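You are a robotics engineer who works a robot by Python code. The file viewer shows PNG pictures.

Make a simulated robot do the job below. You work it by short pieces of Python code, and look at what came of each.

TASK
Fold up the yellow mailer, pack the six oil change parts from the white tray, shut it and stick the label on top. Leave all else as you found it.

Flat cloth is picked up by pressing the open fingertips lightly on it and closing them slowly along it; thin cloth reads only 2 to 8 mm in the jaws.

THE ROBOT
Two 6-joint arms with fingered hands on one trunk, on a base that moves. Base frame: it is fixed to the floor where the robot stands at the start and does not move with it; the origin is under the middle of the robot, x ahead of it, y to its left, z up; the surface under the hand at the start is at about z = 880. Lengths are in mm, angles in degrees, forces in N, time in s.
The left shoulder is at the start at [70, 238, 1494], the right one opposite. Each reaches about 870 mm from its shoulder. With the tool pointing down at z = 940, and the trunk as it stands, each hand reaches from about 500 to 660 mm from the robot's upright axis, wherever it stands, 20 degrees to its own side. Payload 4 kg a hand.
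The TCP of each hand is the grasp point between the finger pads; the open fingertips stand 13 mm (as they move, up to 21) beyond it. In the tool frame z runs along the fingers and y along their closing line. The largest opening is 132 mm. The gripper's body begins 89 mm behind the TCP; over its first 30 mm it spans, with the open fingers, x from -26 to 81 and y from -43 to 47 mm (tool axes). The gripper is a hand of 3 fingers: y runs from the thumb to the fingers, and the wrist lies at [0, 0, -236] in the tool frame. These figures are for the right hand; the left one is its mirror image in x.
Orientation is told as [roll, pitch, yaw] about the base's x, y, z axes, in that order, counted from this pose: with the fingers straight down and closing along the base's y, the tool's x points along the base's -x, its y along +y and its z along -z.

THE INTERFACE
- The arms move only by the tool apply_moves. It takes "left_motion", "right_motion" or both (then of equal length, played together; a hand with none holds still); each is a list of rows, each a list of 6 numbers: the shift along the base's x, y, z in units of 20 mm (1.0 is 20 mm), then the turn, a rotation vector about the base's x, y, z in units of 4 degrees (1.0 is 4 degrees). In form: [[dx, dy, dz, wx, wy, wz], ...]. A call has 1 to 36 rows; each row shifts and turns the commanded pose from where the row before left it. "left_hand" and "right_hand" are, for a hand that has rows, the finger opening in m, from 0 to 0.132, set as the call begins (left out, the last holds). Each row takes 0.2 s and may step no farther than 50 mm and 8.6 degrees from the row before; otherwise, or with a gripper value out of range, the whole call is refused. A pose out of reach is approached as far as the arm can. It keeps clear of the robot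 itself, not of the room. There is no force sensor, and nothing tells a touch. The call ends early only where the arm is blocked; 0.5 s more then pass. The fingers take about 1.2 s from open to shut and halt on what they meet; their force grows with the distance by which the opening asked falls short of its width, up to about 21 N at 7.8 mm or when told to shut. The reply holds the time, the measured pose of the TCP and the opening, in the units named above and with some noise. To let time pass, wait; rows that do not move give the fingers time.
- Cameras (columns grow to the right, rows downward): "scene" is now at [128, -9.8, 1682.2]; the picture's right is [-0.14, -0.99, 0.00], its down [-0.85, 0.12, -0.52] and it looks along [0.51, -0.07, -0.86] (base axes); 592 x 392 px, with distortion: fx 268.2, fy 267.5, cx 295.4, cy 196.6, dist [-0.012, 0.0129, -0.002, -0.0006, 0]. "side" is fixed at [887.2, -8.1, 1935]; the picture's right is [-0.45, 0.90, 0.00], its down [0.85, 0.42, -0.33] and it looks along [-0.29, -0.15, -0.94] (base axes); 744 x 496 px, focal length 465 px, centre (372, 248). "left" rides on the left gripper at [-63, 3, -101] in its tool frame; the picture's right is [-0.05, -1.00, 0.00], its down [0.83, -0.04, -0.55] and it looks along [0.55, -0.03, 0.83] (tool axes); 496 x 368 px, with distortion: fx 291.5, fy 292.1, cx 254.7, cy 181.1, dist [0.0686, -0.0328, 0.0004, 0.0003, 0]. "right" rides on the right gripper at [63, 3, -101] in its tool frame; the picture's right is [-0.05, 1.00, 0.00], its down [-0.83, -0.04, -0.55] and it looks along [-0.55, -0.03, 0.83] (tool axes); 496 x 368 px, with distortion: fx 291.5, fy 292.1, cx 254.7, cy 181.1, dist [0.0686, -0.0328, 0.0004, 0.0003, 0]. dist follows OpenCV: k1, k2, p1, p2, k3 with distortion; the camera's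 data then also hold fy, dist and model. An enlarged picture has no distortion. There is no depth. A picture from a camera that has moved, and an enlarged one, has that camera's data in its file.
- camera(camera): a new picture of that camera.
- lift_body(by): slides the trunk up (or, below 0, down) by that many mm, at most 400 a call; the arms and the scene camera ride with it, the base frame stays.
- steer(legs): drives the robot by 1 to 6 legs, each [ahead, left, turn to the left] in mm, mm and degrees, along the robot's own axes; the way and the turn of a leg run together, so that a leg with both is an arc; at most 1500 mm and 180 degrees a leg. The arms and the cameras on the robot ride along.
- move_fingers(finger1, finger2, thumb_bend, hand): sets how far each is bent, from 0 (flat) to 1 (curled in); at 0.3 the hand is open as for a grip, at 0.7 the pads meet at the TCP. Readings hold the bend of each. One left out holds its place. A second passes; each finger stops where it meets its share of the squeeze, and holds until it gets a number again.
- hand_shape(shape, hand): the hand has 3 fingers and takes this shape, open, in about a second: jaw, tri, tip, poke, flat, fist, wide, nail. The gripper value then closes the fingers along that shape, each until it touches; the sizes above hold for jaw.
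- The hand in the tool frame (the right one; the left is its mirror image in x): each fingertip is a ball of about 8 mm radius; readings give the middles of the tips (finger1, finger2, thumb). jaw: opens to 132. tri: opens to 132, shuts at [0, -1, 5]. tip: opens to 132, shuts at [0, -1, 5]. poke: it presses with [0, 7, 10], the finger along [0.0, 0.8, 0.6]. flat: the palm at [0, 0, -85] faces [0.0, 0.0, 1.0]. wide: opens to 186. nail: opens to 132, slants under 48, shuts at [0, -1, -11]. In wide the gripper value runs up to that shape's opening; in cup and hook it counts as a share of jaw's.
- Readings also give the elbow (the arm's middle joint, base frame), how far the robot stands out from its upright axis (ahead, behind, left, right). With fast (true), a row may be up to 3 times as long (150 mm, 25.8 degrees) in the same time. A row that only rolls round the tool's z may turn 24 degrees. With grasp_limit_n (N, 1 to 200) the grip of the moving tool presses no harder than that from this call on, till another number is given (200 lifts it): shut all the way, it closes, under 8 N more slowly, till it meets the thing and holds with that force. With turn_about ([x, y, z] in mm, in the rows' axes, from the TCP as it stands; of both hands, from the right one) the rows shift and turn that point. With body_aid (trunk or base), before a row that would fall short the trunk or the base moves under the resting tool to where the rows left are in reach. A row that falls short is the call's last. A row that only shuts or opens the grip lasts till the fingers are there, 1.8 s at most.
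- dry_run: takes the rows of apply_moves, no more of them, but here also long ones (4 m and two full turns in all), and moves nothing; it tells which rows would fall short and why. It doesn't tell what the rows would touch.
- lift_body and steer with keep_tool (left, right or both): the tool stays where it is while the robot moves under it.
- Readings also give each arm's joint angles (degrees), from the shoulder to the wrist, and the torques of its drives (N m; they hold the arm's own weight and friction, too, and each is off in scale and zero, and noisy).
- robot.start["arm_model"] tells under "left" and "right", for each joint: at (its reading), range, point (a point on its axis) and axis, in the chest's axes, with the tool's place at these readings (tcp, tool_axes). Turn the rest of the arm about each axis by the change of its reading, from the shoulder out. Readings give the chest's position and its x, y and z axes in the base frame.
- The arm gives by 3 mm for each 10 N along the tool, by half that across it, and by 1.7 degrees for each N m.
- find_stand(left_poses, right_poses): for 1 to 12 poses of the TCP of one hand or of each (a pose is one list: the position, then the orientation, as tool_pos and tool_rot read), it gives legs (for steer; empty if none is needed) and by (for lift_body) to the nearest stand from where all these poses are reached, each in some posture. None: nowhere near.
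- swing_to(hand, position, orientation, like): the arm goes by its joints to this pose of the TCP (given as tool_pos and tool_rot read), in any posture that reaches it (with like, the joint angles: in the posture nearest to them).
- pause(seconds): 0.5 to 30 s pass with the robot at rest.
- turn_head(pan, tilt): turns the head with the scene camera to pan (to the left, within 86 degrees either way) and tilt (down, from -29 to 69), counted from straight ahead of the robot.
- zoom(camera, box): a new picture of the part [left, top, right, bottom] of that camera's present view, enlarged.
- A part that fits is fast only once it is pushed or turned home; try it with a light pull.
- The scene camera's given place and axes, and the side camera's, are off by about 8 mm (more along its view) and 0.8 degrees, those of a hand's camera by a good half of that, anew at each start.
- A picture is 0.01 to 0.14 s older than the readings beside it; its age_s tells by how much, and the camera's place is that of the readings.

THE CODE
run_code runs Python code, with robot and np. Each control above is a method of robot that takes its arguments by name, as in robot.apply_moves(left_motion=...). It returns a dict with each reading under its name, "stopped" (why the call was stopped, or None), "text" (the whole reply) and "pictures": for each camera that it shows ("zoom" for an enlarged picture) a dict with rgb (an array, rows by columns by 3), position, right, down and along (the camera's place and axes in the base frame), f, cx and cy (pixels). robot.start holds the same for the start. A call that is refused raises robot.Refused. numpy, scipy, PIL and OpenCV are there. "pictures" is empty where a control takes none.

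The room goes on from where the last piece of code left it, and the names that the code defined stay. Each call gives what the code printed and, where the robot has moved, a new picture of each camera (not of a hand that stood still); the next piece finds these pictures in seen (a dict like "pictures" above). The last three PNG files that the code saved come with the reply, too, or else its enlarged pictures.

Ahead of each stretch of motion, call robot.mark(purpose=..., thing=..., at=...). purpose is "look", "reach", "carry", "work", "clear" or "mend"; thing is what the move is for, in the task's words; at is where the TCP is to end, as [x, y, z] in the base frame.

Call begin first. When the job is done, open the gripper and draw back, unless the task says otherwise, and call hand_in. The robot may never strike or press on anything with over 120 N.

Request:
begin()

```text
The code runs in /workdir/runs/start0.
time_s: 0.0
left_tool_pos: [555.7, 255.2, 1071.0]
left_tool_rot: [0.0, 0.1, -0.1]
left_width: 132.0
left_shape: jaw
left_bend: [0.3, 0.3, 0.3]
left_fingertips: [[-12.1, 74.4, 4.9], [11.8, 74.1, 4.5], [0.0, -75.0, 4.2]]
left_joint angles: [28.2, 2.5, 0.0, 82.4, 2.3, -110.5, 89.6]
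left_joint torques: [13.22, 1.14, 0.22, 5.7, -0.1, 0.09, 0.03]
left_elbow: [248.3, 254.7, 1225.9]
right_tool_pos: [558.3, -218.8, 1104.3]
right_tool_rot: [0.0, -0.1, 0.0]
right_width: 131.9
right_shape: jaw
right_bend: [0.3, 0.3, 0.3]
right_fingertips: [[12.1, 74.2, 5.6], [-12.0, 73.3, 5.4], [-0.8, -75.5, 3.3]]
right_joint angles: [30.2, -2.8, 0.0, 85.5, -2.7, -115.5, -89.8]
right_joint torques: [17.51, -0.97, 0.05, 6.26, 0.09, 0.0, -0.04]
right_elbow: [256.3, -220.6, 1231.5]
trunk travel left (down, up): [-940.0, 0.0]
robot x, y, heading: [-1.1, -0.3, 0.1]
stands out: [644.0, 235.0, 338.0, 305.0]
chest position: [4.6, -0.8, 1494.0]
chest axes: [[1.0, 0.0, -0.003], [0.0, 1.0, -0.0001], [0.003, 0.0001, 1.0]]
head pan, tilt: [-7.8, 58.6]
at 0 s; pictures: scene, right, left, side
```

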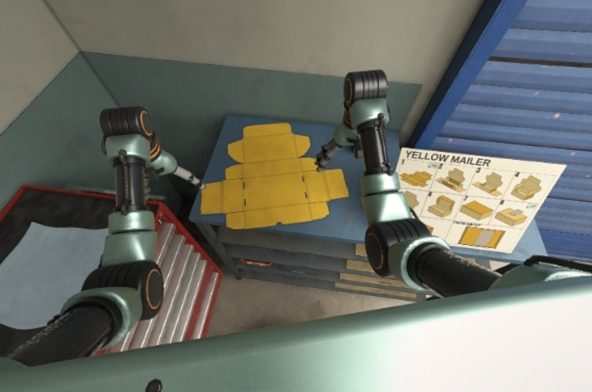

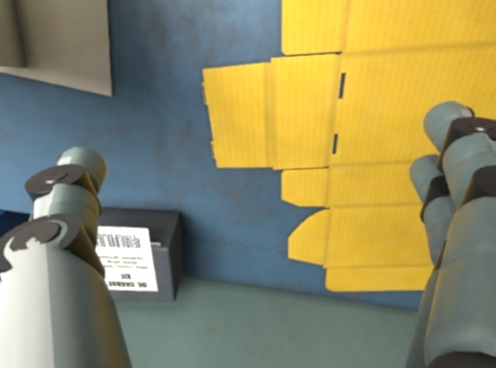

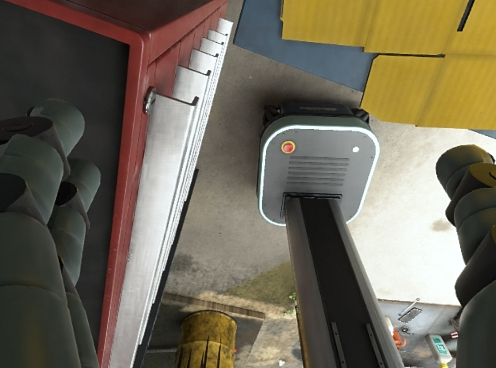

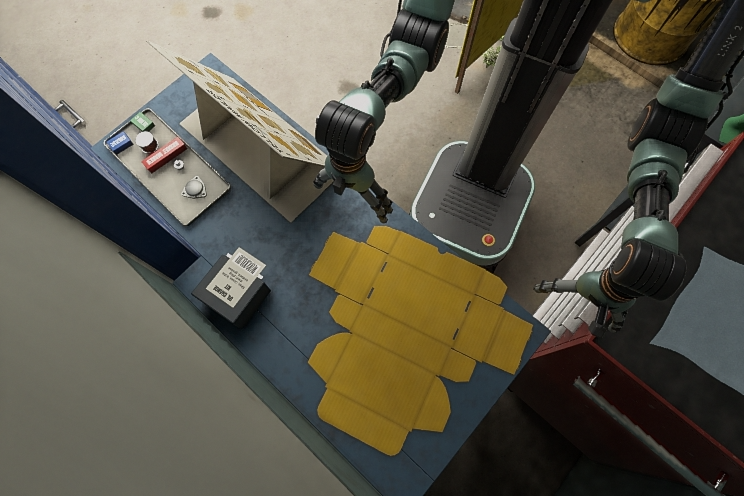

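```python
import json
from PIL import Image
print(robot.start.keys())
print(json.dumps(robot.start['arm_model'],default=lambda o: np.array(o).tolist()))
for k,p in robot.start['pictures'].items():
    print(k,{a:b for a,b in p.items() if a!='rgb'})
r=robot.zoom(camera='scene',box=[385,135,575,265]); Image.fromarray(r['pictures']['zoom']['rgb']).save('a.png')
print({a:b for a,b in r['pictures']['zoom'].items() if a!='rgb'}, r['pictures']['zoom']['rgb'].shape)
r=robot.zoom(camera='side',box=[290,210,550,470]); Image.fromarray(r['pictures']['zoom']['rgb']).save('b.png')
r=robot.zoom(camera='side',box=[90,95,240,235]); Image.fromarray(r['pictures']['zoom']['rgb']).save('c.png')
```

```text
dict_keys(['stopped', 'text', 'time_s', 'left_tool_pos', 'left_tool_rot', 'left_width', 'left_shape', 'left_bend', 'left_fingertips', 'left_joint angles', 'left_joint torques', 'left_elbow', 'right_tool_pos', 'right_tool_rot', 'right_width', 'right_shape', 'right_bend', 'right_fingertips', 'right_joint angles', 'right_joint torques', 'right_elbow', 'trunk travel left (down, up)', 'robot x, y, heading', 'stands out', 'chest position', 'chest axes', 'head pan, tilt', 'pictures', 'arm_model'])
{"left": {"at": [28.16, 2.48, 0.0, 82.44, 2.33, -110.49, 89.64], "range": [[-66.0, 170.0], [-23.0, 147.0], [0.0, 0.0], [2.0, 144.0], [-164.0, 164.0], [-115.0, 115.0], [-172.0, 172.0]], "point": [[65.5, 167.7, 0.7], [65.5, 237.5, 0.7], [111.1, 241.6, -83.9], [243.8, 251.4, -267.0], [348.8, 253.2, -259.1], [549.3, 254.4, -183.0], [549.6, 254.4, -238.0]], "axis": [[0.0, -1.0, -0.0001], [0.8802, -0.0001, 0.4746], [0.0, 0.0, 0.0], [0.0205, -0.9991, -0.0382], [-0.9349, -0.0056, -0.3548], [0.0061, -1.0, -0.0001], [-0.005, -0.0002, 1.0]], "slides": [false, false, false, false, false, false, false], "tcp": [550.5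, 254.5, -419.4], "tool_axes": [[-1.0, 0.0001, -0.005], [0.0001, 1.0, 0.0002], [0.005, 0.0002, -1.0]]}, "right": {"at": [30.21, -2.8, 0.0, 85.51, -2.69, -115.49, -89.75], "range": [[-66.0, 170.0], [-23.0, 147.0], [0.0, 0.0], [2.0, 144.0], [-164.0, 164.0], [-115.0, 115.0], [-172.0, 172.0]], "point": [[65.5, -168.1, 0.6], [65.5, -237.9, 0.6], [114.1, -233.2, -82.2], [253.2, -222.2, -260.4], [357.1, -220.3, -243.2], [550.1, -219.5, -149.5], [550.5, -219.5, -204.5]], "axis": [[0.0, -1.0, -0.0001], [-0.8627, 0.0001, -0.5058], [0.0, 0.0, 0.0], [0.0247, -0.9988, -0.0423], [0.8995, 0.0038, 0.4368], [0.0042, -1.0, -0.0001], [0.0071, 0.0001, -1.0]], "slides": [false, false, false, false, false, false, false], "tcp": [551.8, -219.5, -385.9], "tool_axes": [[-1.0, 0.0, -0.0071], [0.0, 1.0, 0.0001], [0.0071, 0.0001, -1.0]]}}
scene {'position': array([ 128. ,   -9.8, 1682.2]), 'right': array([-1.355e-01, -9.908e-01,  5.000e-04]), 'down': array([-0.8474,  0.1156, -0.5182]), 'along': array([ 0.5134, -0.0707, -0.8553]), 'f': 268.2, 'cx': 295.4, 'cy': 196.6, 'fy': 267.5, 'dist': array([-0.012 ,  0.0129, -0.002 , -0.0006,  0.    ]), 'model': 'radial', 'age_s': 0.042}
right {'position': array([ 495.2, -215.4, 1203.1]), 'right': array([ 5.270e-02,  9.986e-01, -9.000e-04]), 'down': array([ 0.8301, -0.0433,  0.556 ]), 'along': array([ 0.5552, -0.0301, -0.8312]), 'f': 291.5, 'cx': 254.7, 'cy': 181.1, 'fy': 292.1, 'dist': array([ 0.0686, -0.0328,  0.0004,  0.0003,  0.    ]), 'model': 'radial', 'age_s': 0.038}
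left {'position': array([ 619.1,  257.4, 1172.7]), 'right': array([ 5.140e-02, -9.987e-01,  1.000e-04]), 'down': array([-0.8304, -0.0426,  0.5555]), 'along': array([-0.5547, -0.0286, -0.8315]), 'f': 291.5, 'cx': 254.7, 'cy': 181.1, 'fy': 292.1, 'dist': array([ 0.0686, -0.0328,  0.0004,  0.0003,  0.    ]), 'model': 'radial', 'age_s': 0.041}
side {'position': array([ 887.2,   -8.1, 1935. ]), 'right': array([-0.4452,  0.8955,  0.    ]), 'down': array([ 0.8458,  0.4205, -0.3283]), 'along': array([-0.294 , -0.1461, -0.9446]), 'f': 465.4, 'cx': 372.0, 'cy': 248.0, 'age_s': 0.039}
{'position': array([ 128. ,   -9.8, 1682.2]), 'right': array([-1.355e-01, -9.908e-01,  5.000e-04]), 'down': array([-0.8474,  0.1156, -0.5182]), 'along': array([ 0.5134, -0.0707, -0.8553]), 'f': 804.0, 'cx': -257.6, 'cy': 185.1, 'age_s': 0.042} (393, 592, 3)
at 0 s; pictures: a.png, b.png, c.png
```

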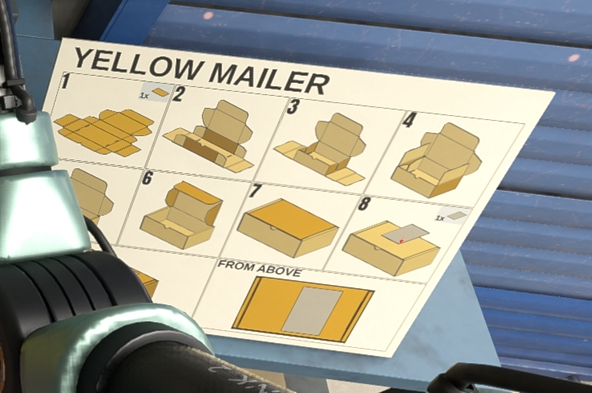

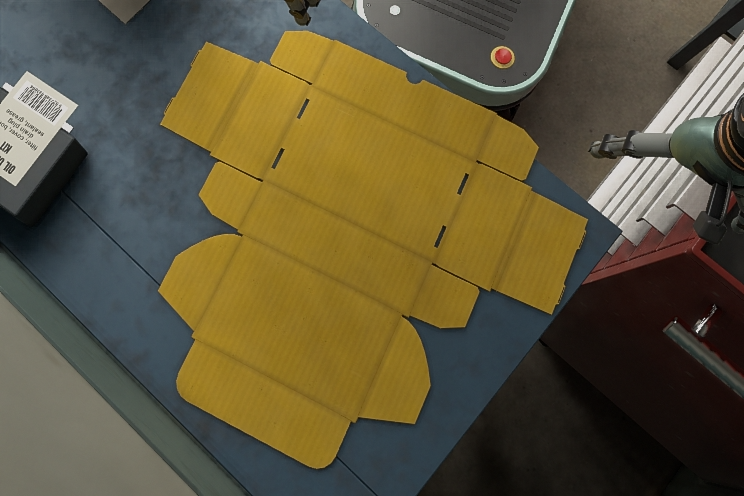

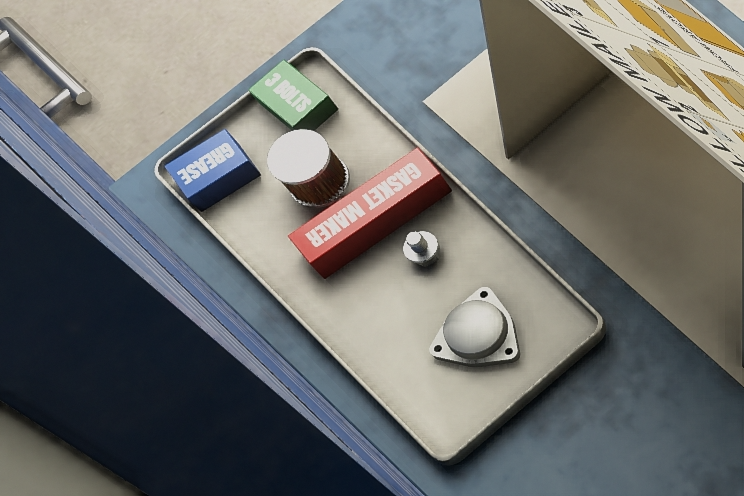

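```python
def Z(cam,box,name=None):
    r=robot.zoom(camera=cam,box=box); p=r['pictures']['zoom']
    if name: Image.fromarray(p['rgb']).save(name)
    return p
Z('scene',[395,150,485,210],'a.png')
Z('scene',[465,155,555,215],'b.png')
Z('scene',[400,185,530,255],'c.png')
```

```text
at 0 s; pictures: a.png, b.png, c.png
```

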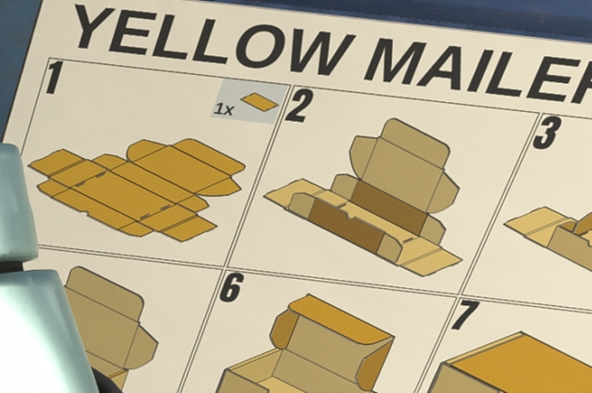

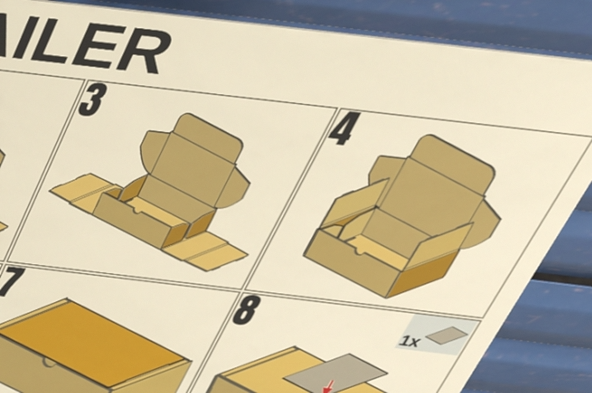

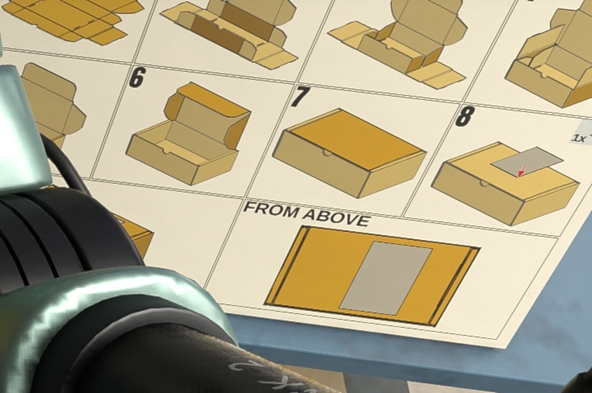

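```python
Z('side',[180,235,300,335],'a.png')
Z('scene',[185,110,365,245],'b.png')
Z('right',[70,190,220,320],'c.png')
```

```text
at 0 s; pictures: a.png, b.png, c.png
```

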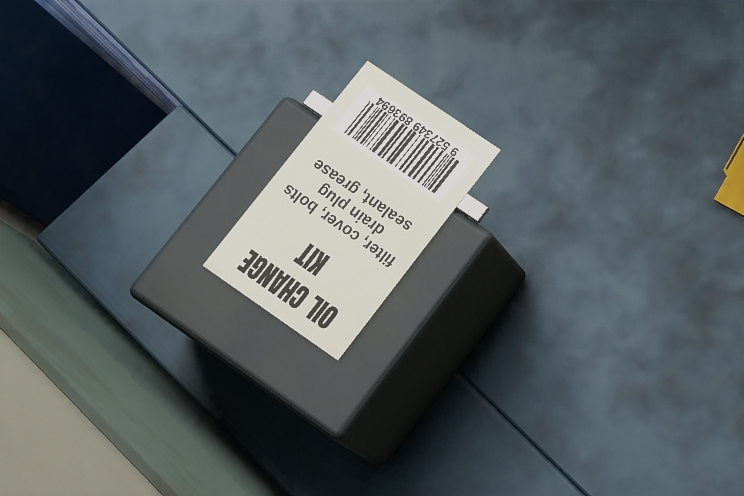

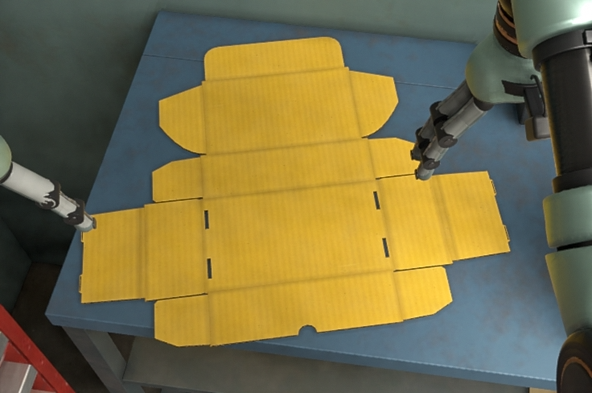

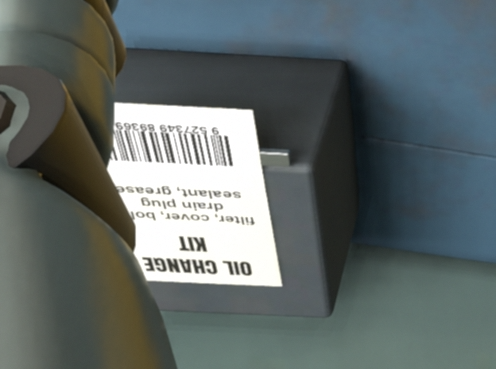

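```python
import cv2
from scipy.spatial.transform import Rotation as Rot
from PIL import ImageDraw
np.set_printoptions(precision=1,suppress=True)
def proj(p,P):
    P=np.asarray(P,float); d=P-np.array(p['position'])
    x=d@np.array(p['right']); y=d@np.array(p['down']); z=d@np.array(p['along'])
    x=x/z;y=y/z
    if 'dist' in p:
        k1,k2,p1,p2,k3=p['dist']; r2=x*x+y*y; R=1+k1*r2+k2*r2*r2+k3*r2**3
        x,y=x*R+2*p1*x*y+p2*(r2+2*x*x), y*R+p1*(r2+2*y*y)+2*p2*x*y
    return np.stack([p['f']*x+p['cx'],p.get('fy',p['f'])*y+p['cy']],-1)
def ray(p,uv):
    x=(uv[0]-p['cx'])/p['f']; y=(uv[1]-p['cy'])/p.get('fy',p['f'])
    if 'dist' in p:
        K=np.array([[p['f'],0,p['cx']],[0,p.get('fy',p['f']),p['cy']],[0,0,1.]])
        x,y=cv2.undistortPoints(np.array([[uv]],float),K,np.array(p['dist'])).ravel()
    d=x*np.array(p['right'])+y*np.array(p['down'])+np.array(p['along'])
    return np.array(p['position'],float),d/np.linalg.norm(d)
def onz(p,uv,z):
    o,d=ray(p,uv); return o+d*(z-o[2])/d[2]
def tri(*obs):
    A=np.zeros((3,3));b=np.zeros(3);R=[]
    for p,uv in obs:
        o,d=ray(p,uv);M=np.eye(3)-np.outer(d,d);A+=M;b+=M@o;R.append((o,M))
    X=np.linalg.solve(A,b); return X,[round(float(np.linalg.norm(M@(X-o))),1) for o,M in R]
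def ortho(p,x0,x1,y0,y1,z,s=1.5,name=None,grid=50):
    # up=+x, left=+y
    H=int((x1-x0)*s);W=int((y1-y0)*s)
    xs=x1-(np.arange(H)+.5)/s; ys=y1-(np.arange(W)+.5)/s
    X,Y=np.meshgrid(xs,ys,indexing='ij')
    uv=proj(p,np.stack([X,Y,np.full_like(X,z)],-1)).astype(np.float32)
    im=cv2.remap(p['rgb'],uv[...,0],uv[...,1],cv2.INTER_CUBIC)
    I=Image.fromarray(im)
    if grid:
        D=ImageDraw.Draw(I)
        for x in range(int(np.ceil(x0/grid))*grid,int(x1),grid):
            D.line([(0,(x1-x)*s),(8,(x1-x)*s)],fill=(255,0,0)); D.text((10,(x1-x)*s-5),str(x),fill=(255,255,255))
            for y in range(int(np.ceil(y0/grid))*grid,int(y1),grid):
                u,v=(y1-y)*s,(x1-x)*s; D.line([(u-2,v),(u+2,v)],fill=(255,0,0));D.line([(u,v-2),(u,v+2)],fill=(255,0,0))
        for y in range(int(np.ceil(y0/grid))*grid,int(y1),grid):
            D.text(((y1-y)*s-8,2),str(y),fill=(255,255,255))
    if name: I.save(name)
    return I
ps=Z('side',[280,200,570,480]); pc=Z('scene',[185,110,365,245])
S0=robot.start['pictures']
ortho(ps,420,1000,-320,300,882,1.6,'a.png')
ortho(pc,420,1000,-320,300,882,1.6,'b.png')
ortho(S0['side'],100,1100,-1100,400,880,0.8,'c.png',100)
```

```text
at 0 s; pictures: a.png, b.png, c.png
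```

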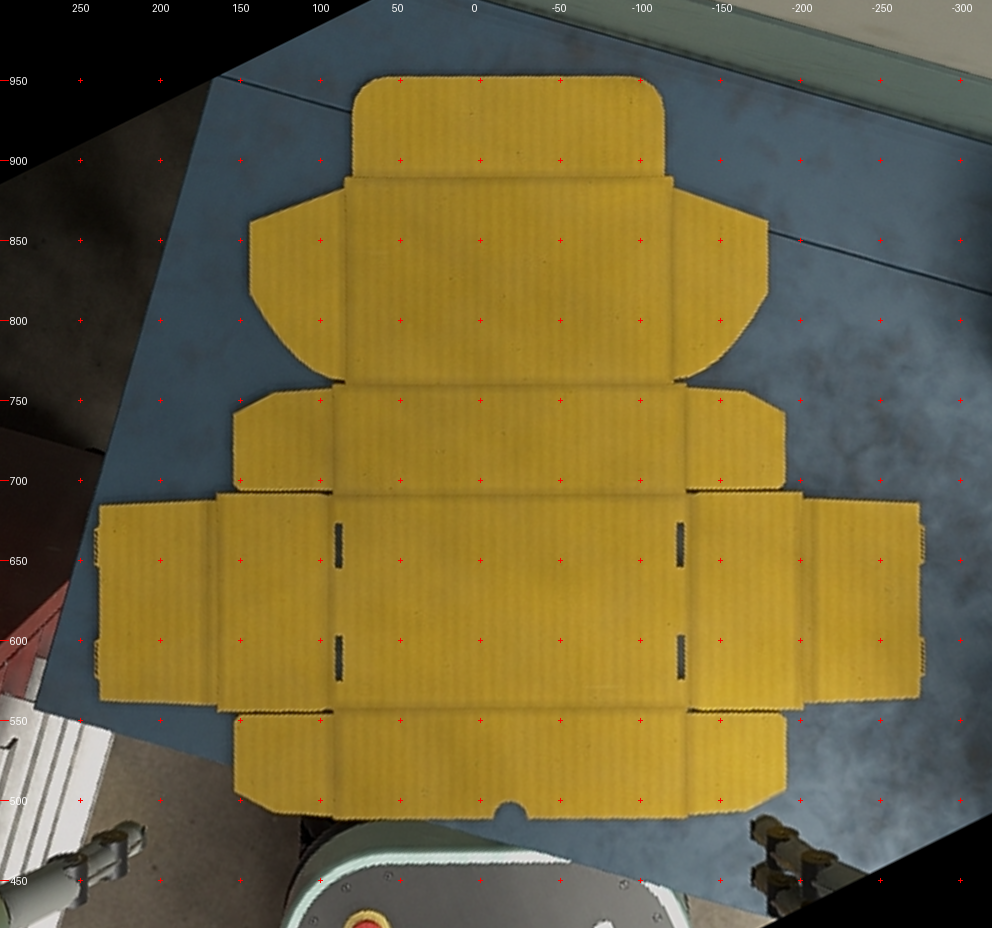

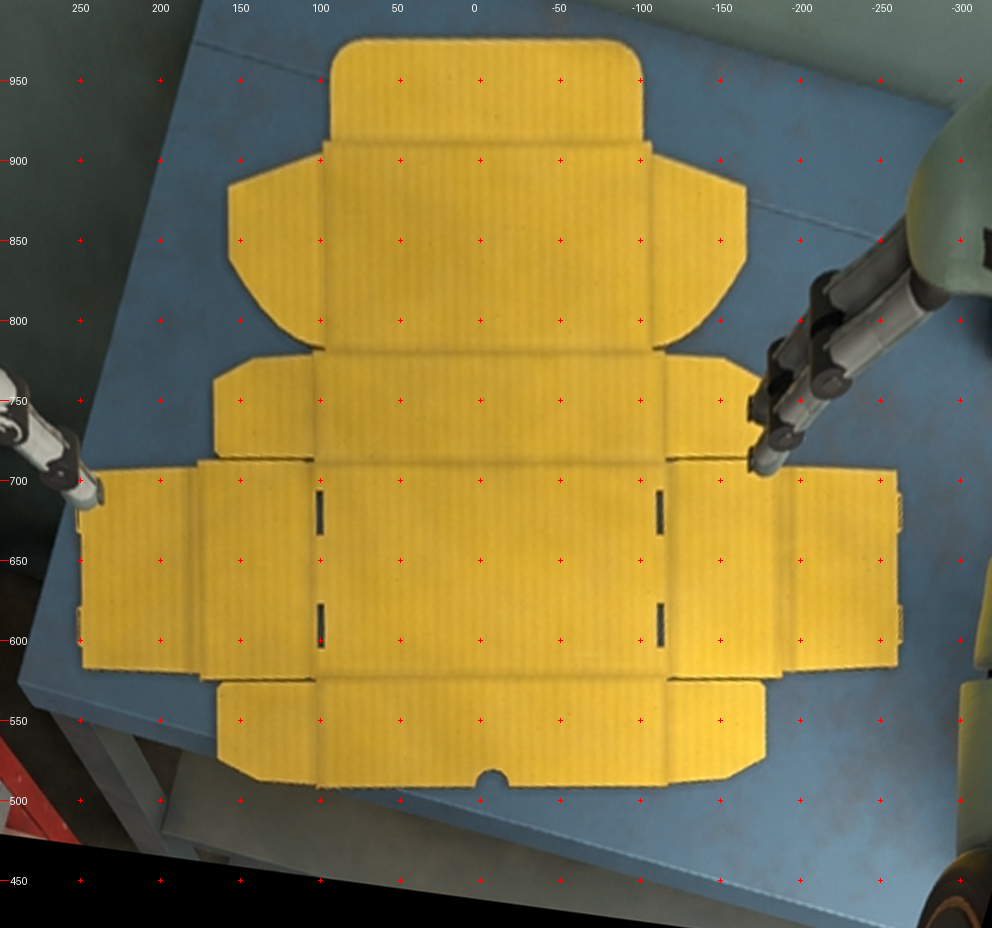

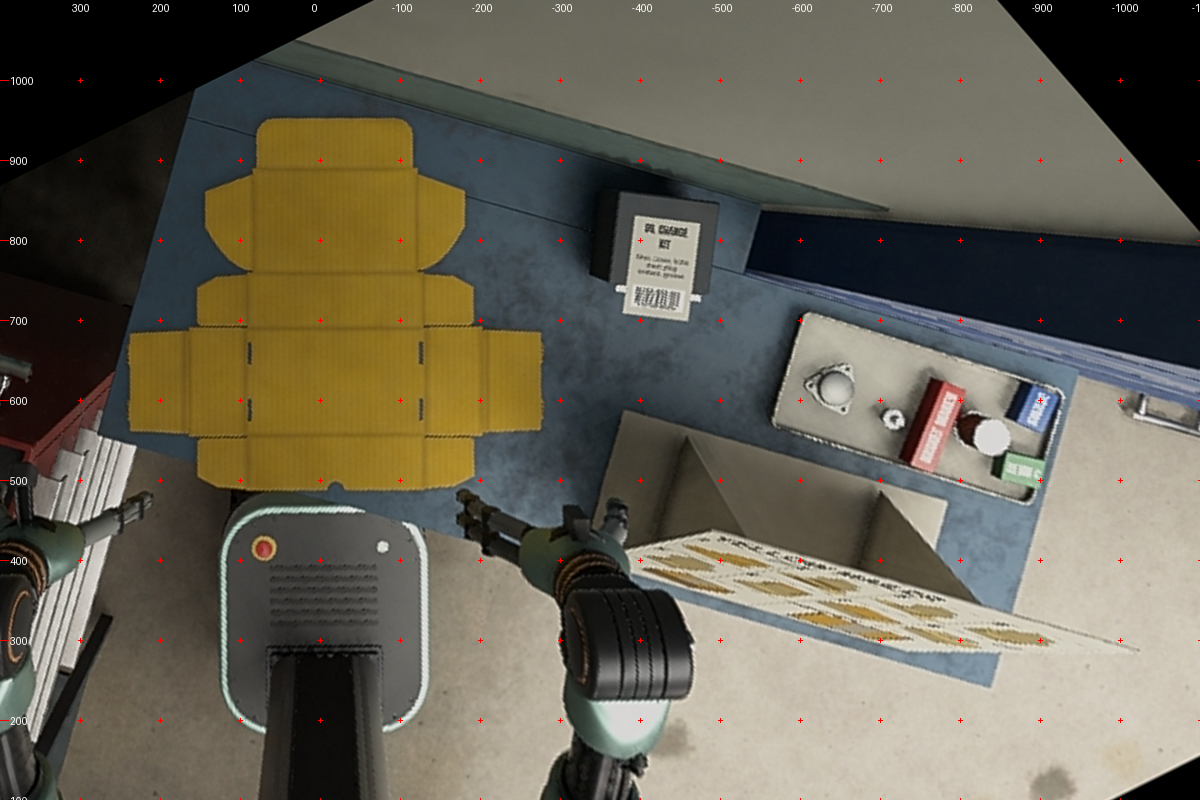

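```python
pr=robot.camera(camera='right')['pictures']['right']; pl=robot.camera(camera='left')['pictures']['left']
ortho(pr,420,1000,-520,100,882,1.6,'a.png')
ortho(pl,420,720,0,320,882,2.5,'b.png')
```

```text
at 0 s; pictures: a.png, b.png
```

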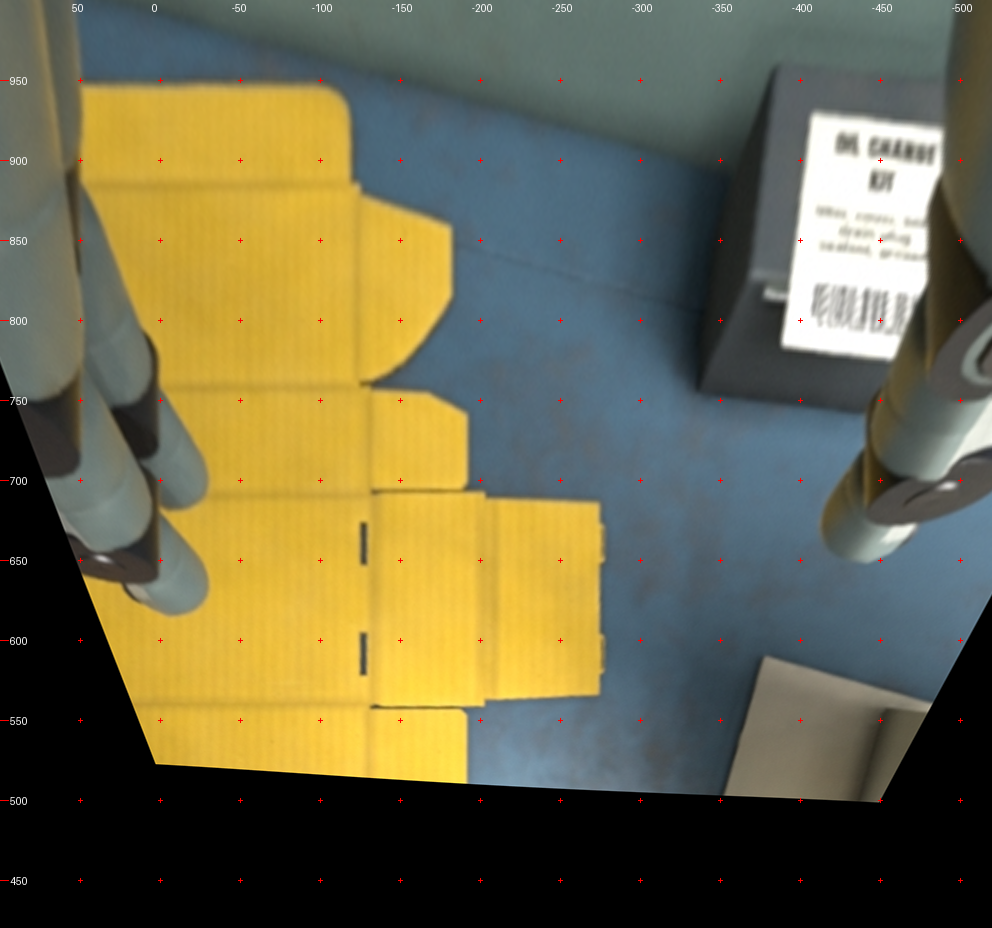

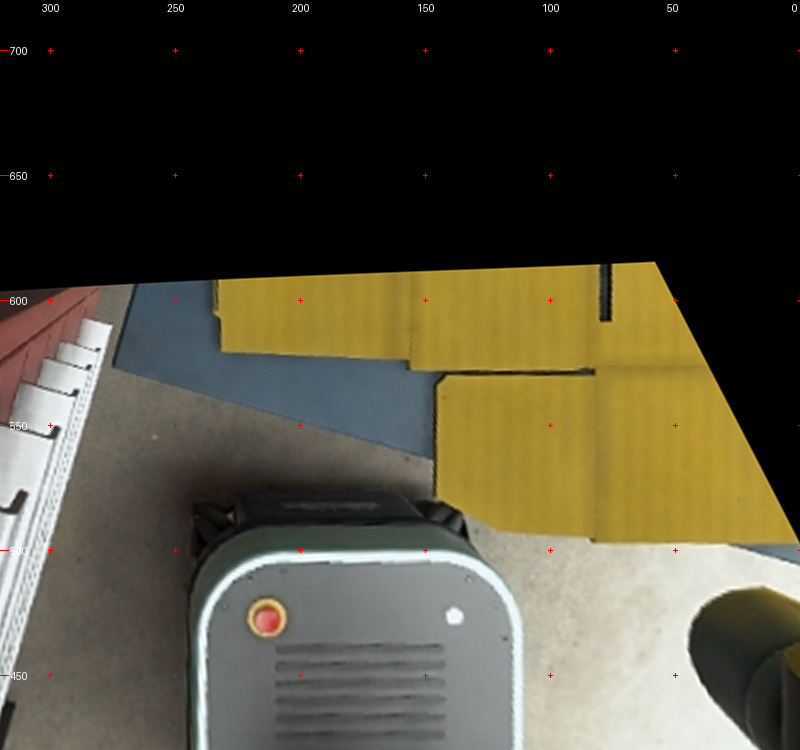

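```python
z1=Z('side',[520,245,660,340],'a.png')
z2=Z('side',[295,130,435,230],'b.png')
z3=Z('scene',[190,170,290,237],'c.png')
```

```text
at 0 s; pictures: a.png, b.png, c.png
```

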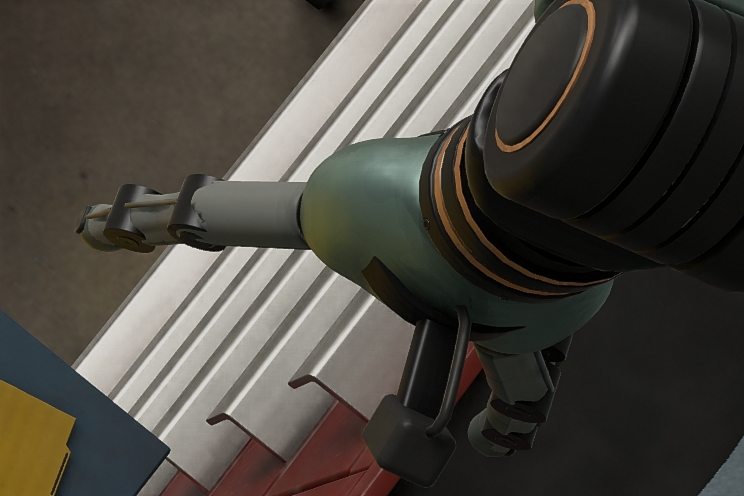

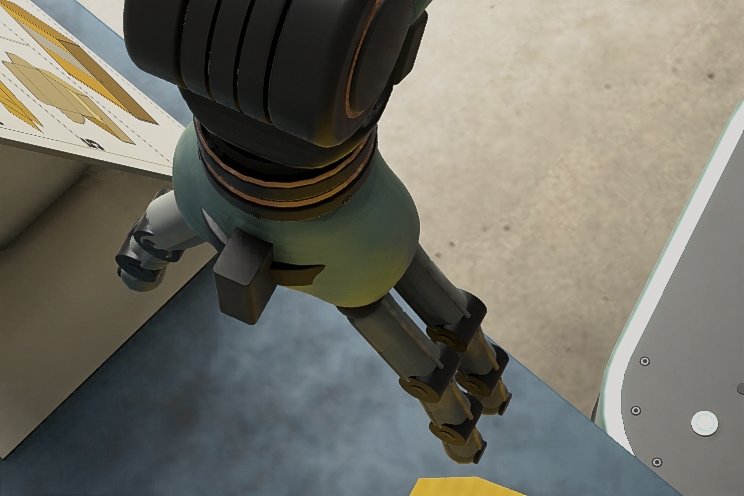

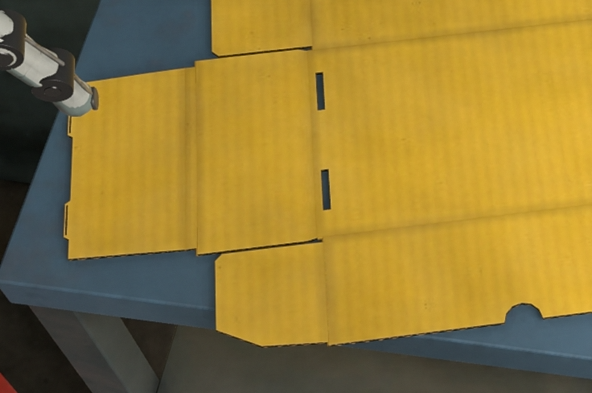

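```python
Z('right',[376,80,496,230],'a.png')
Z('right',[190,50,290,180],'b.png')
Z('scene',[300,130,380,220],'c.png')
```

```text
at 0 s; pictures: a.png, b.png, c.png
```

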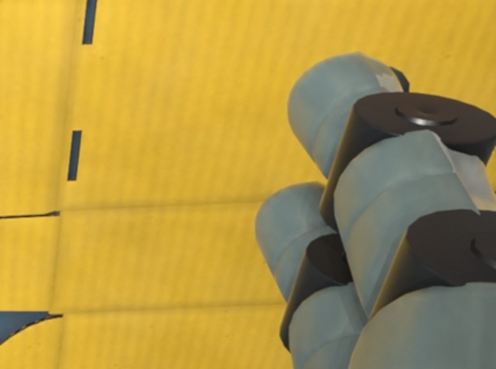

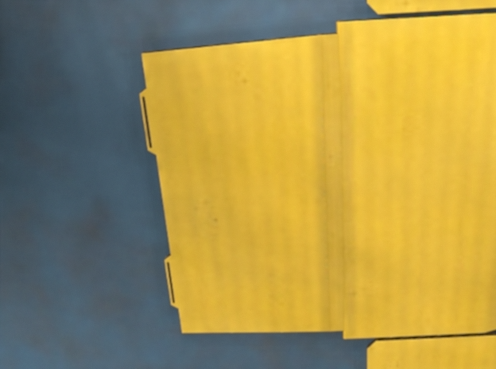

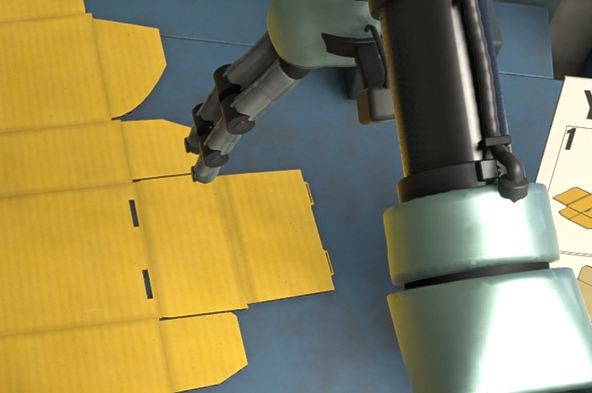

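```python
R0=np.diag([-1.,1,-1])
def rpy2R(r): return Rot.from_euler('xyz',r,degrees=True).as_matrix()@R0
def R2rpy(R): return Rot.from_matrix(R@R0.T).as_euler('xyz',degrees=True)
def tips(st,h):
    R=rpy2R(st[h+'_tool_rot']); return np.array(st[h+'_tool_pos'])+np.array(st[h+'_fingertips'])@R.T
st=robot.start
def overlay(p,pts,rad=8,name=None,col=(255,0,0)):
    I=Image.fromarray(p['rgb']);D=ImageDraw.Draw(I)
    for P in pts:
        u,v=proj(p,P); r=rad*p['f']/np.linalg.norm(P-p['position'])
        D.ellipse([u-r,v-r,u+r,v+r],outline=col)
    if name:I.save(name)
    return I
def montage(ims,name,cols=2):
    w=max(i.width for i in ims);h=max(i.height for i in ims);rows=(len(ims)+cols-1)//cols
    M=Image.new('RGB',(w*cols,h*rows))
    for k,i in enumerate(ims):M.paste(i,((k%cols)*w,(k//cols)*h))
    M.save(name)
T=np.vstack([tips(st,'left'),tips(st,'right')])
z4=Z('scene',[300,130,380,220]); z5=Z('scene',[150,145,240,205])
montage([overlay(z1,T),overlay(z2,T),overlay(z5,T),overlay(z4,T)],'a.png')
montage([overlay(pl,T[:3]),overlay(pr,T[3:])],'b.png')
for z in (z1,z2,z5,z4): print(proj(z,T))
print(proj(pl,T[:3]),proj(pr,T[3:]))
```

```text
[[  482.1   457.2]
 [  501.6   396.8]
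 [   97.2   244.2]
 [ -687.2  -174.5]
 [ -717.7  -122.4]
 [-1055.4  -309.8]]
[[1592.6 1004.7]
 [1611.1  947.3]
 [1226.9  802.4]
 [ 481.7  404.6]
 [ 452.8  454.1]
 [ 131.9  276.1]]
[[   1.4  302.1]
 [  -6.8  350.2]
 [ 362.9  285.2]
 [1135.3  173.2]
 [1126.6  126.9]
 [1478.   106.9]]
[[-531.9  267.1]
 [-537.4  299.2]
 [-290.6  255.8]
 [ 225.   181. ]
 [ 219.2  150.1]
 [ 453.8  136.8]]
[[ 60.8 129.6]
 [ 78.8 181.8]
 [429.6 174.5]] [[449.  131.4]
 [428.7 184.4]
 [ 72.1 180.4]]
at 0 s; pictures: a.png, b.png
```

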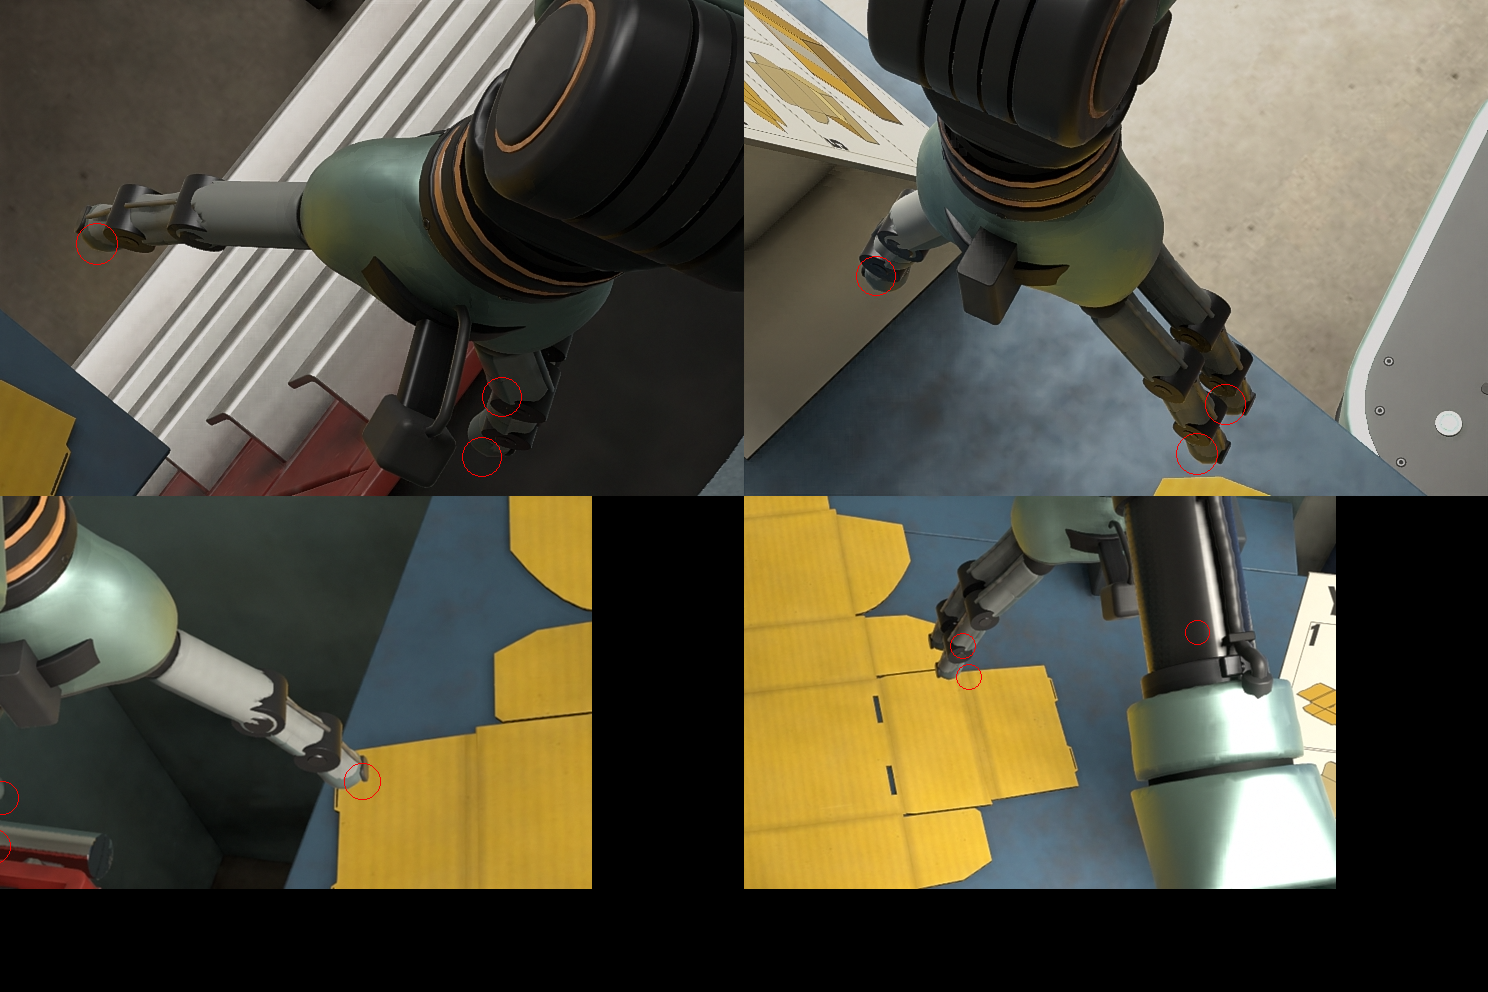

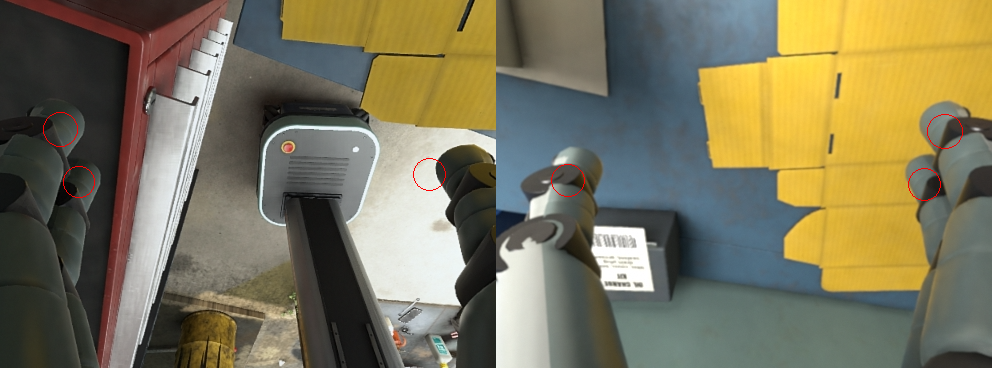

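```python
def zoomat(cam,P,half,base=None):
    base=base or robot.camera(camera=cam)['pictures'][cam]
    u,v=proj(base,P); H,W=base['rgb'].shape[:2]
    a=W/H
    l,t,r,b=u-half*a,v-half,u+half*a,v+half
    if l<0:r-=l;l=0
    if r>W:l-=r-W;r=W
    if t<0:b-=t;t=0
    if b>H:t-=b-H;b=H
    return Z(cam,[int(l),int(t),int(r),int(b)])
def crop(p,c,h=60,s=3,pts=()):
    u,v=int(round(c[0])),int(round(c[1]))
    I=Image.fromarray(p['rgb']).crop((u-h,v-h,u+h,v+h)).resize((2*h*s,2*h*s),Image.BICUBIC)
    a=np.array(I).astype(float); a=255*(a/ max(np.percentile(a,99),60)).clip(0,1)**0.7
    I=Image.fromarray(a.astype(np.uint8));D=ImageDraw.Draw(I)
    for k in range(-h,h+1):
        if (u+k)%20==0: D.line([((k+h+.5)*s,0),((k+h+.5)*s,6)],fill=(255,0,0));D.text(((k+h)*s-8,8),str(u+k),fill=(0,255,0))
        if (v+k)%20==0: D.line([(0,(k+h+.5)*s),(6,(k+h+.5)*s)],fill=(255,0,0));D.text((8,(k+h)*s-4),str(v+k),fill=(0,255,0))
    for (a,b,r) in pts:
        x,y=(a-u+h+.5)*s,(b-v+h+.5)*s; D.ellipse([x-r*s,y-r*s,x+r*s,y+r*s],outline=(255,0,0))
    return I
def rad(p,P): return 8*p['f']/((P-p['position'])@p['along'])
G=[(z1,2,(99,231)),(z1,0,(487,437)),(z2,4,(463,444)),(z2,3,(490,397)),(z2,5,(138,272)),(z5,2,(345,275)),(z4,3,(202,171)),(pl,0,(57,124)),(pl,2,(456,168)),(pr,3,(445,124)),(pr,4,(426,176)),(pr,5,(84,168))]
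montage([crop(p,c,50,3,[(c[0],c[1],rad(p,T[i]))]) for p,i,c in G],'a.png',4)
```

```text
at 0 s; pictures: a.png
```

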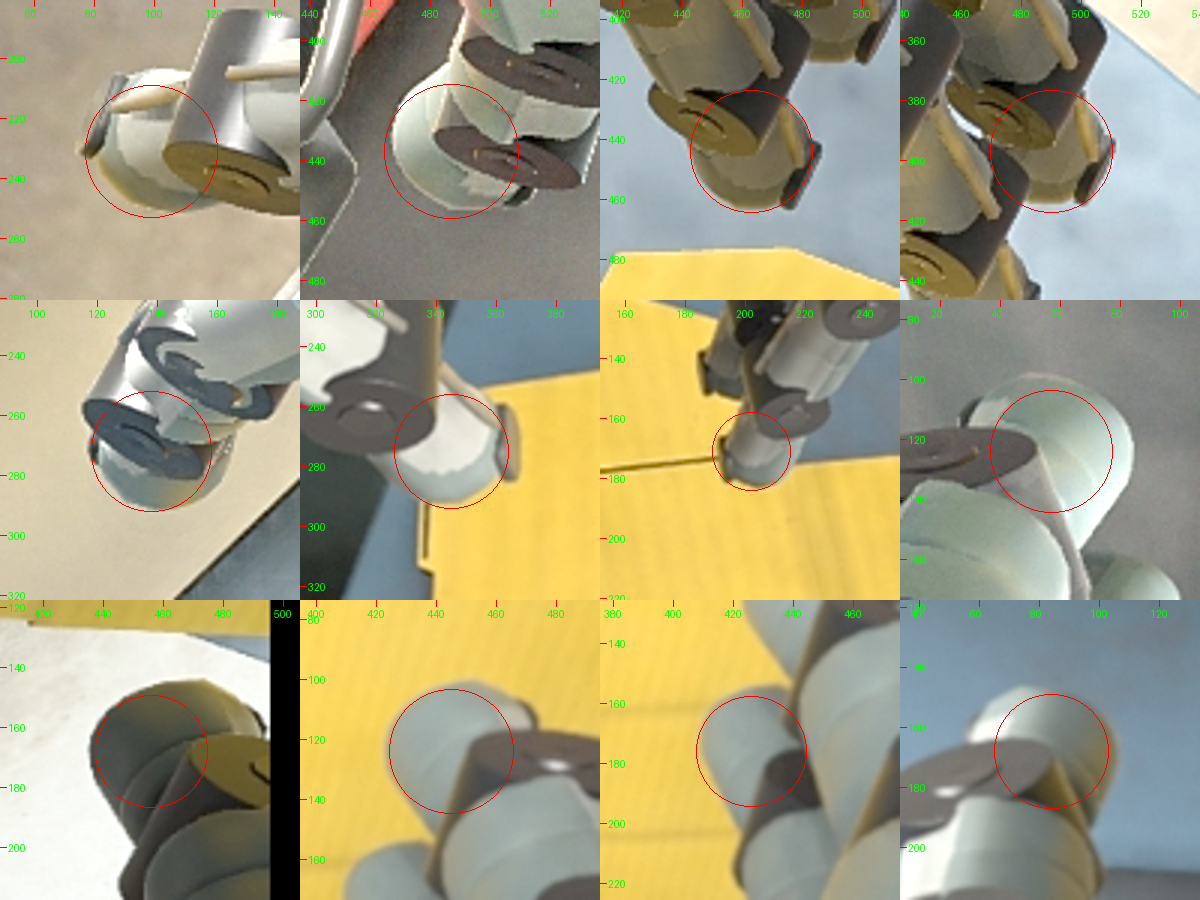

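```python
from scipy.optimize import least_squares
G=[('side',z1,2,(100,229)),('side',z1,0,(489,434)),('side',z2,4,(463,443)),('side',z2,3,(490,395)),('side',z2,5,(141,271)),('scene',z5,2,(345,273)),('scene',z4,3,(202,170)),
('left',S0['left'],0,(59,123)),('left',S0['left'],2,(463,169)),('right',S0['right'],3,(448,124)),('right',S0['right'],4,(431,176)),('right',S0['right'],5,(81,169))]
def patch(p,c,h,z=882,s=3):
    return np.array(ortho(p,c[0]-h,c[0]+h,c[1]-h,c[1]+h,z,s,None,0)).astype(np.float32)
def feat(a):
    return (a[...,0]-a[...,2])/(a.sum(-1)+30)
def match(p0,c0,p1,guess,h=12,sr=8,s=3):
    a=feat(patch(p0,c0,h)); b=feat(patch(p1,guess,h+sr))
    m=cv2.matchTemplate(b,a,cv2.TM_CCOEFF_NORMED); _,v,_,loc=cv2.minMaxLoc(m)
    return np.array([guess[0]+sr-loc[1]/s,guess[1]+sr-loc[0]/s]),v
F=[(590,88),(660,88),(590,-125),(660,-125),(563,238),(686,238),(565,-274),(686,-274),(556,155),(556,-192),(693,155),(693,-191),(495,-19),(507,154),(507,-191),(743,154),(743,-191),(862,144),(862,-180),(945,73),(945,-108),(760,92),(760,-128)]
obs=[]
for i,c in enumerate(F):
    obs.append(('side',ps,i,proj(ps,[c[0],c[1],882])))
    for cam,p,off in (('scene',pc,(21,13)),('right',S0['right'],(1,-1)),('left',S0['left'],(15,-9))):
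        g=np.array(c)+off; uv=proj(p,[g[0],g[1],882]); H,W=p['rgb'].shape[:2]
        if not(12<uv[0]<W-12 and 12<uv[1]<H-12): continue
        q,v=match(ps,c,p,g)
        if v>0.9:
            obs.append((cam,p,i,proj(p,[q[0],q[1],882]))); print(cam,c,q-np.array(c),round(v,2))
CAL={k:np.zeros(6) for k in ('side','scene','left','right')}
def cor(p,cam,e=None):
    e=CAL[cam] if e is None else e
    B=np.array([p['right'],p['down'],p['along']]).T
    q=dict(p); q['position']=np.array(p['position'])+B@e[:3]
    B2=B@Rot.from_rotvec(np.radians(e[3:])).as_matrix()
    q['right'],q['down'],q['along']=B2.T
    return q
cams=['side','scene','left','right']
def res(x):
    E=dict(zip(cams,x[:24].reshape(4,6))); z=x[24]; P=x[25:].reshape(-1,2); r=[]
    for c in cams:
        k=1 if c in('side','scene') else .55
        r+=list(E[c]/(k*np.array([6,6,10,.6,.6,.6])))
    r.append((z-882)/4)
    for cam,p,i,uv in obs:
        q=cor(p,cam,E[cam]); X=np.array([*P[i],z]); d=(X-q['position'])@q['along']
        r+=list((proj(q,X)-uv)*d/q['f']/0.6)
    for cam,p,i,uv in G:
        q=cor(p,cam,E[cam]); X=T[i]; d=(X-q['position'])@q['along']
        r+=list((proj(q,X)-uv)*d/q['f']/1.3)
    return np.array(r)
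x0=np.r_[np.zeros(24),882,np.array(F,float).ravel()]
sol=least_squares(res,x0,loss='soft_l1')
np.set_printoptions(precision=2,suppress=True)
print(sol.x[:24].reshape(4,6),sol.x[24]); print(np.c_[F,sol.x[25:].reshape(-1,2)]); print(sol.fun[-24:], np.std(sol.fun))
```

```text
scene (590, 88) [19.3 11.3] 0.98
scene (660, 88) [19.3 11.7] 0.98
scene (590, -125) [18.7 12.7] 0.99
right (590, -125) [ 1.3 -1.7] 0.98
scene (660, -125) [19.3 12.7] 0.98
right (660, -125) [-0.7 -2.3] 0.98
scene (563, 238) [19.7 10.7] 1.0
left (563, 238) [17.3 -6.3] 0.99
scene (565, -274) [19. 14.] 0.99
right (565, -274) [1.7 0.3] 1.0
scene (686, -274) [20. 14.] 1.0
right (686, -274) [ 0.  -0.3] 1.0
scene (556, 155) [20. 11.] 0.99
left (556, 155) [16.7 -8.3] 0.97
scene (556, -192) [19.7 12.7] 0.98
right (556, -192) [ 2.  -0.7] 0.99
scene (693, 155) [20.7 11.7] 0.99
right (693, -191) [-0.3 -1.7] 0.98
scene (495, -19) [19.3 11.3] 1.0
scene (507, 154) [19.7  9.7] 0.94
left (507, 154) [15.7 -8.3] 0.97
scene (507, -191) [19.7 12.7] 1.0
scene (743, 154) [21.3 12.3] 1.0
right (743, -191) [-0.3 -1.7] 0.99
scene (862, 144) [22.7 13.3] 0.99
scene (862, -180) [21.7 13.3] 0.99
right (862, -180) [-2.7 -2.7] 0.98
scene (945, 73) [23.7 13.7] 0.99
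scene (945, -108) [23.3 13.7] 0.99
right (945, -108) [-4.7 -4. ] 0.98
scene (760, 92) [20.7 13. ] 0.97
scene (760, -128) [20.3 12.3] 0.97
right (760, -128) [-1.7 -5. ] 0.96
[[ -2.22   0.73  -5.87  -0.2   -0.1    0.44]
 [  0.58  -3.22 -15.08  -0.82   0.9    0.25]
 [ -5.83   0.91  10.36  -0.45  -0.15   0.07]
 [ -1.96   3.48  -2.66  -0.17   0.02   0.15]] 880.1762625595195
[[ 590.     88.    597.64   87.35]
 [ 660.     88.    667.8    86.82]
 [ 590.   -125.    595.82 -126.68]
 [ 660.   -125.    666.1  -127.3 ]
 [ 563.    238.    571.89  238.15]
 [ 686.    238.    695.23  237.45]
 [ 565.   -274.    570.03 -276.46]
 [ 686.   -274.    691.9  -277.36]
 [ 556.    155.    564.32  154.92]
 [ 556.   -192.    561.64 -194.03]
 [ 693.    155.    701.83  153.83]
 [ 693.   -191.    699.19 -194.06]
 [ 495.    -19.    501.56  -19.57]
 [ 507.    154.    515.13  153.83]
 [ 507.   -191.    512.48 -192.73]
 [ 743.    154.    752.11  152.63]
 [ 743.   -191.    749.81 -194.29]
 [ 862.    144.    871.59  141.84]
 [ 862.   -180.    869.53 -184.16]
 [ 945.     73.    954.57   69.86]
 [ 945.   -108.    953.47 -112.07]
 [ 760.     92.    768.47   90.49]
 [ 760.   -128.    766.95 -131.72]]
[ 1.12 -0.95 -0.28  0.06 -0.5   0.46 -0.11  0.03 -0.02 -0.3  -0.88 -0.65
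  0.39  0.54 -0.05 -0.88 -0.05 -0.02  0.45 -0.58 -0.49 -0.35 -0.11  0.89] 0.5142600311067492
at 0 s; pictures: none, as the robot has not moved
```

```python
for c,e in zip(cams,sol.x[:24].reshape(4,6)): CAL[c]=e.copy()
OBS0=obs;G0=G;T0=T.copy()
def ZC(cam,box,name=None): return cor(Z(cam,box,name),cam)
def C(cam): return cor(robot.camera(camera=cam)['pictures'][cam],cam)
ZT=880.2
q=ZC('side',[295,215,475,335]); ortho(q,490,780,-290,0,ZT,3.4,'a.png',20)
q=ZC('side',[290,315,480,465]); ortho(q,690,975,-200,160,ZT,2.8,'b.png',20)
q=ZC('side',[400,235,550,390]); ortho(q,490,780,-30,260,ZT,3.4,'c.png',20)
```

```text
at 0 s; pictures: a.png, b.png, c.png
```

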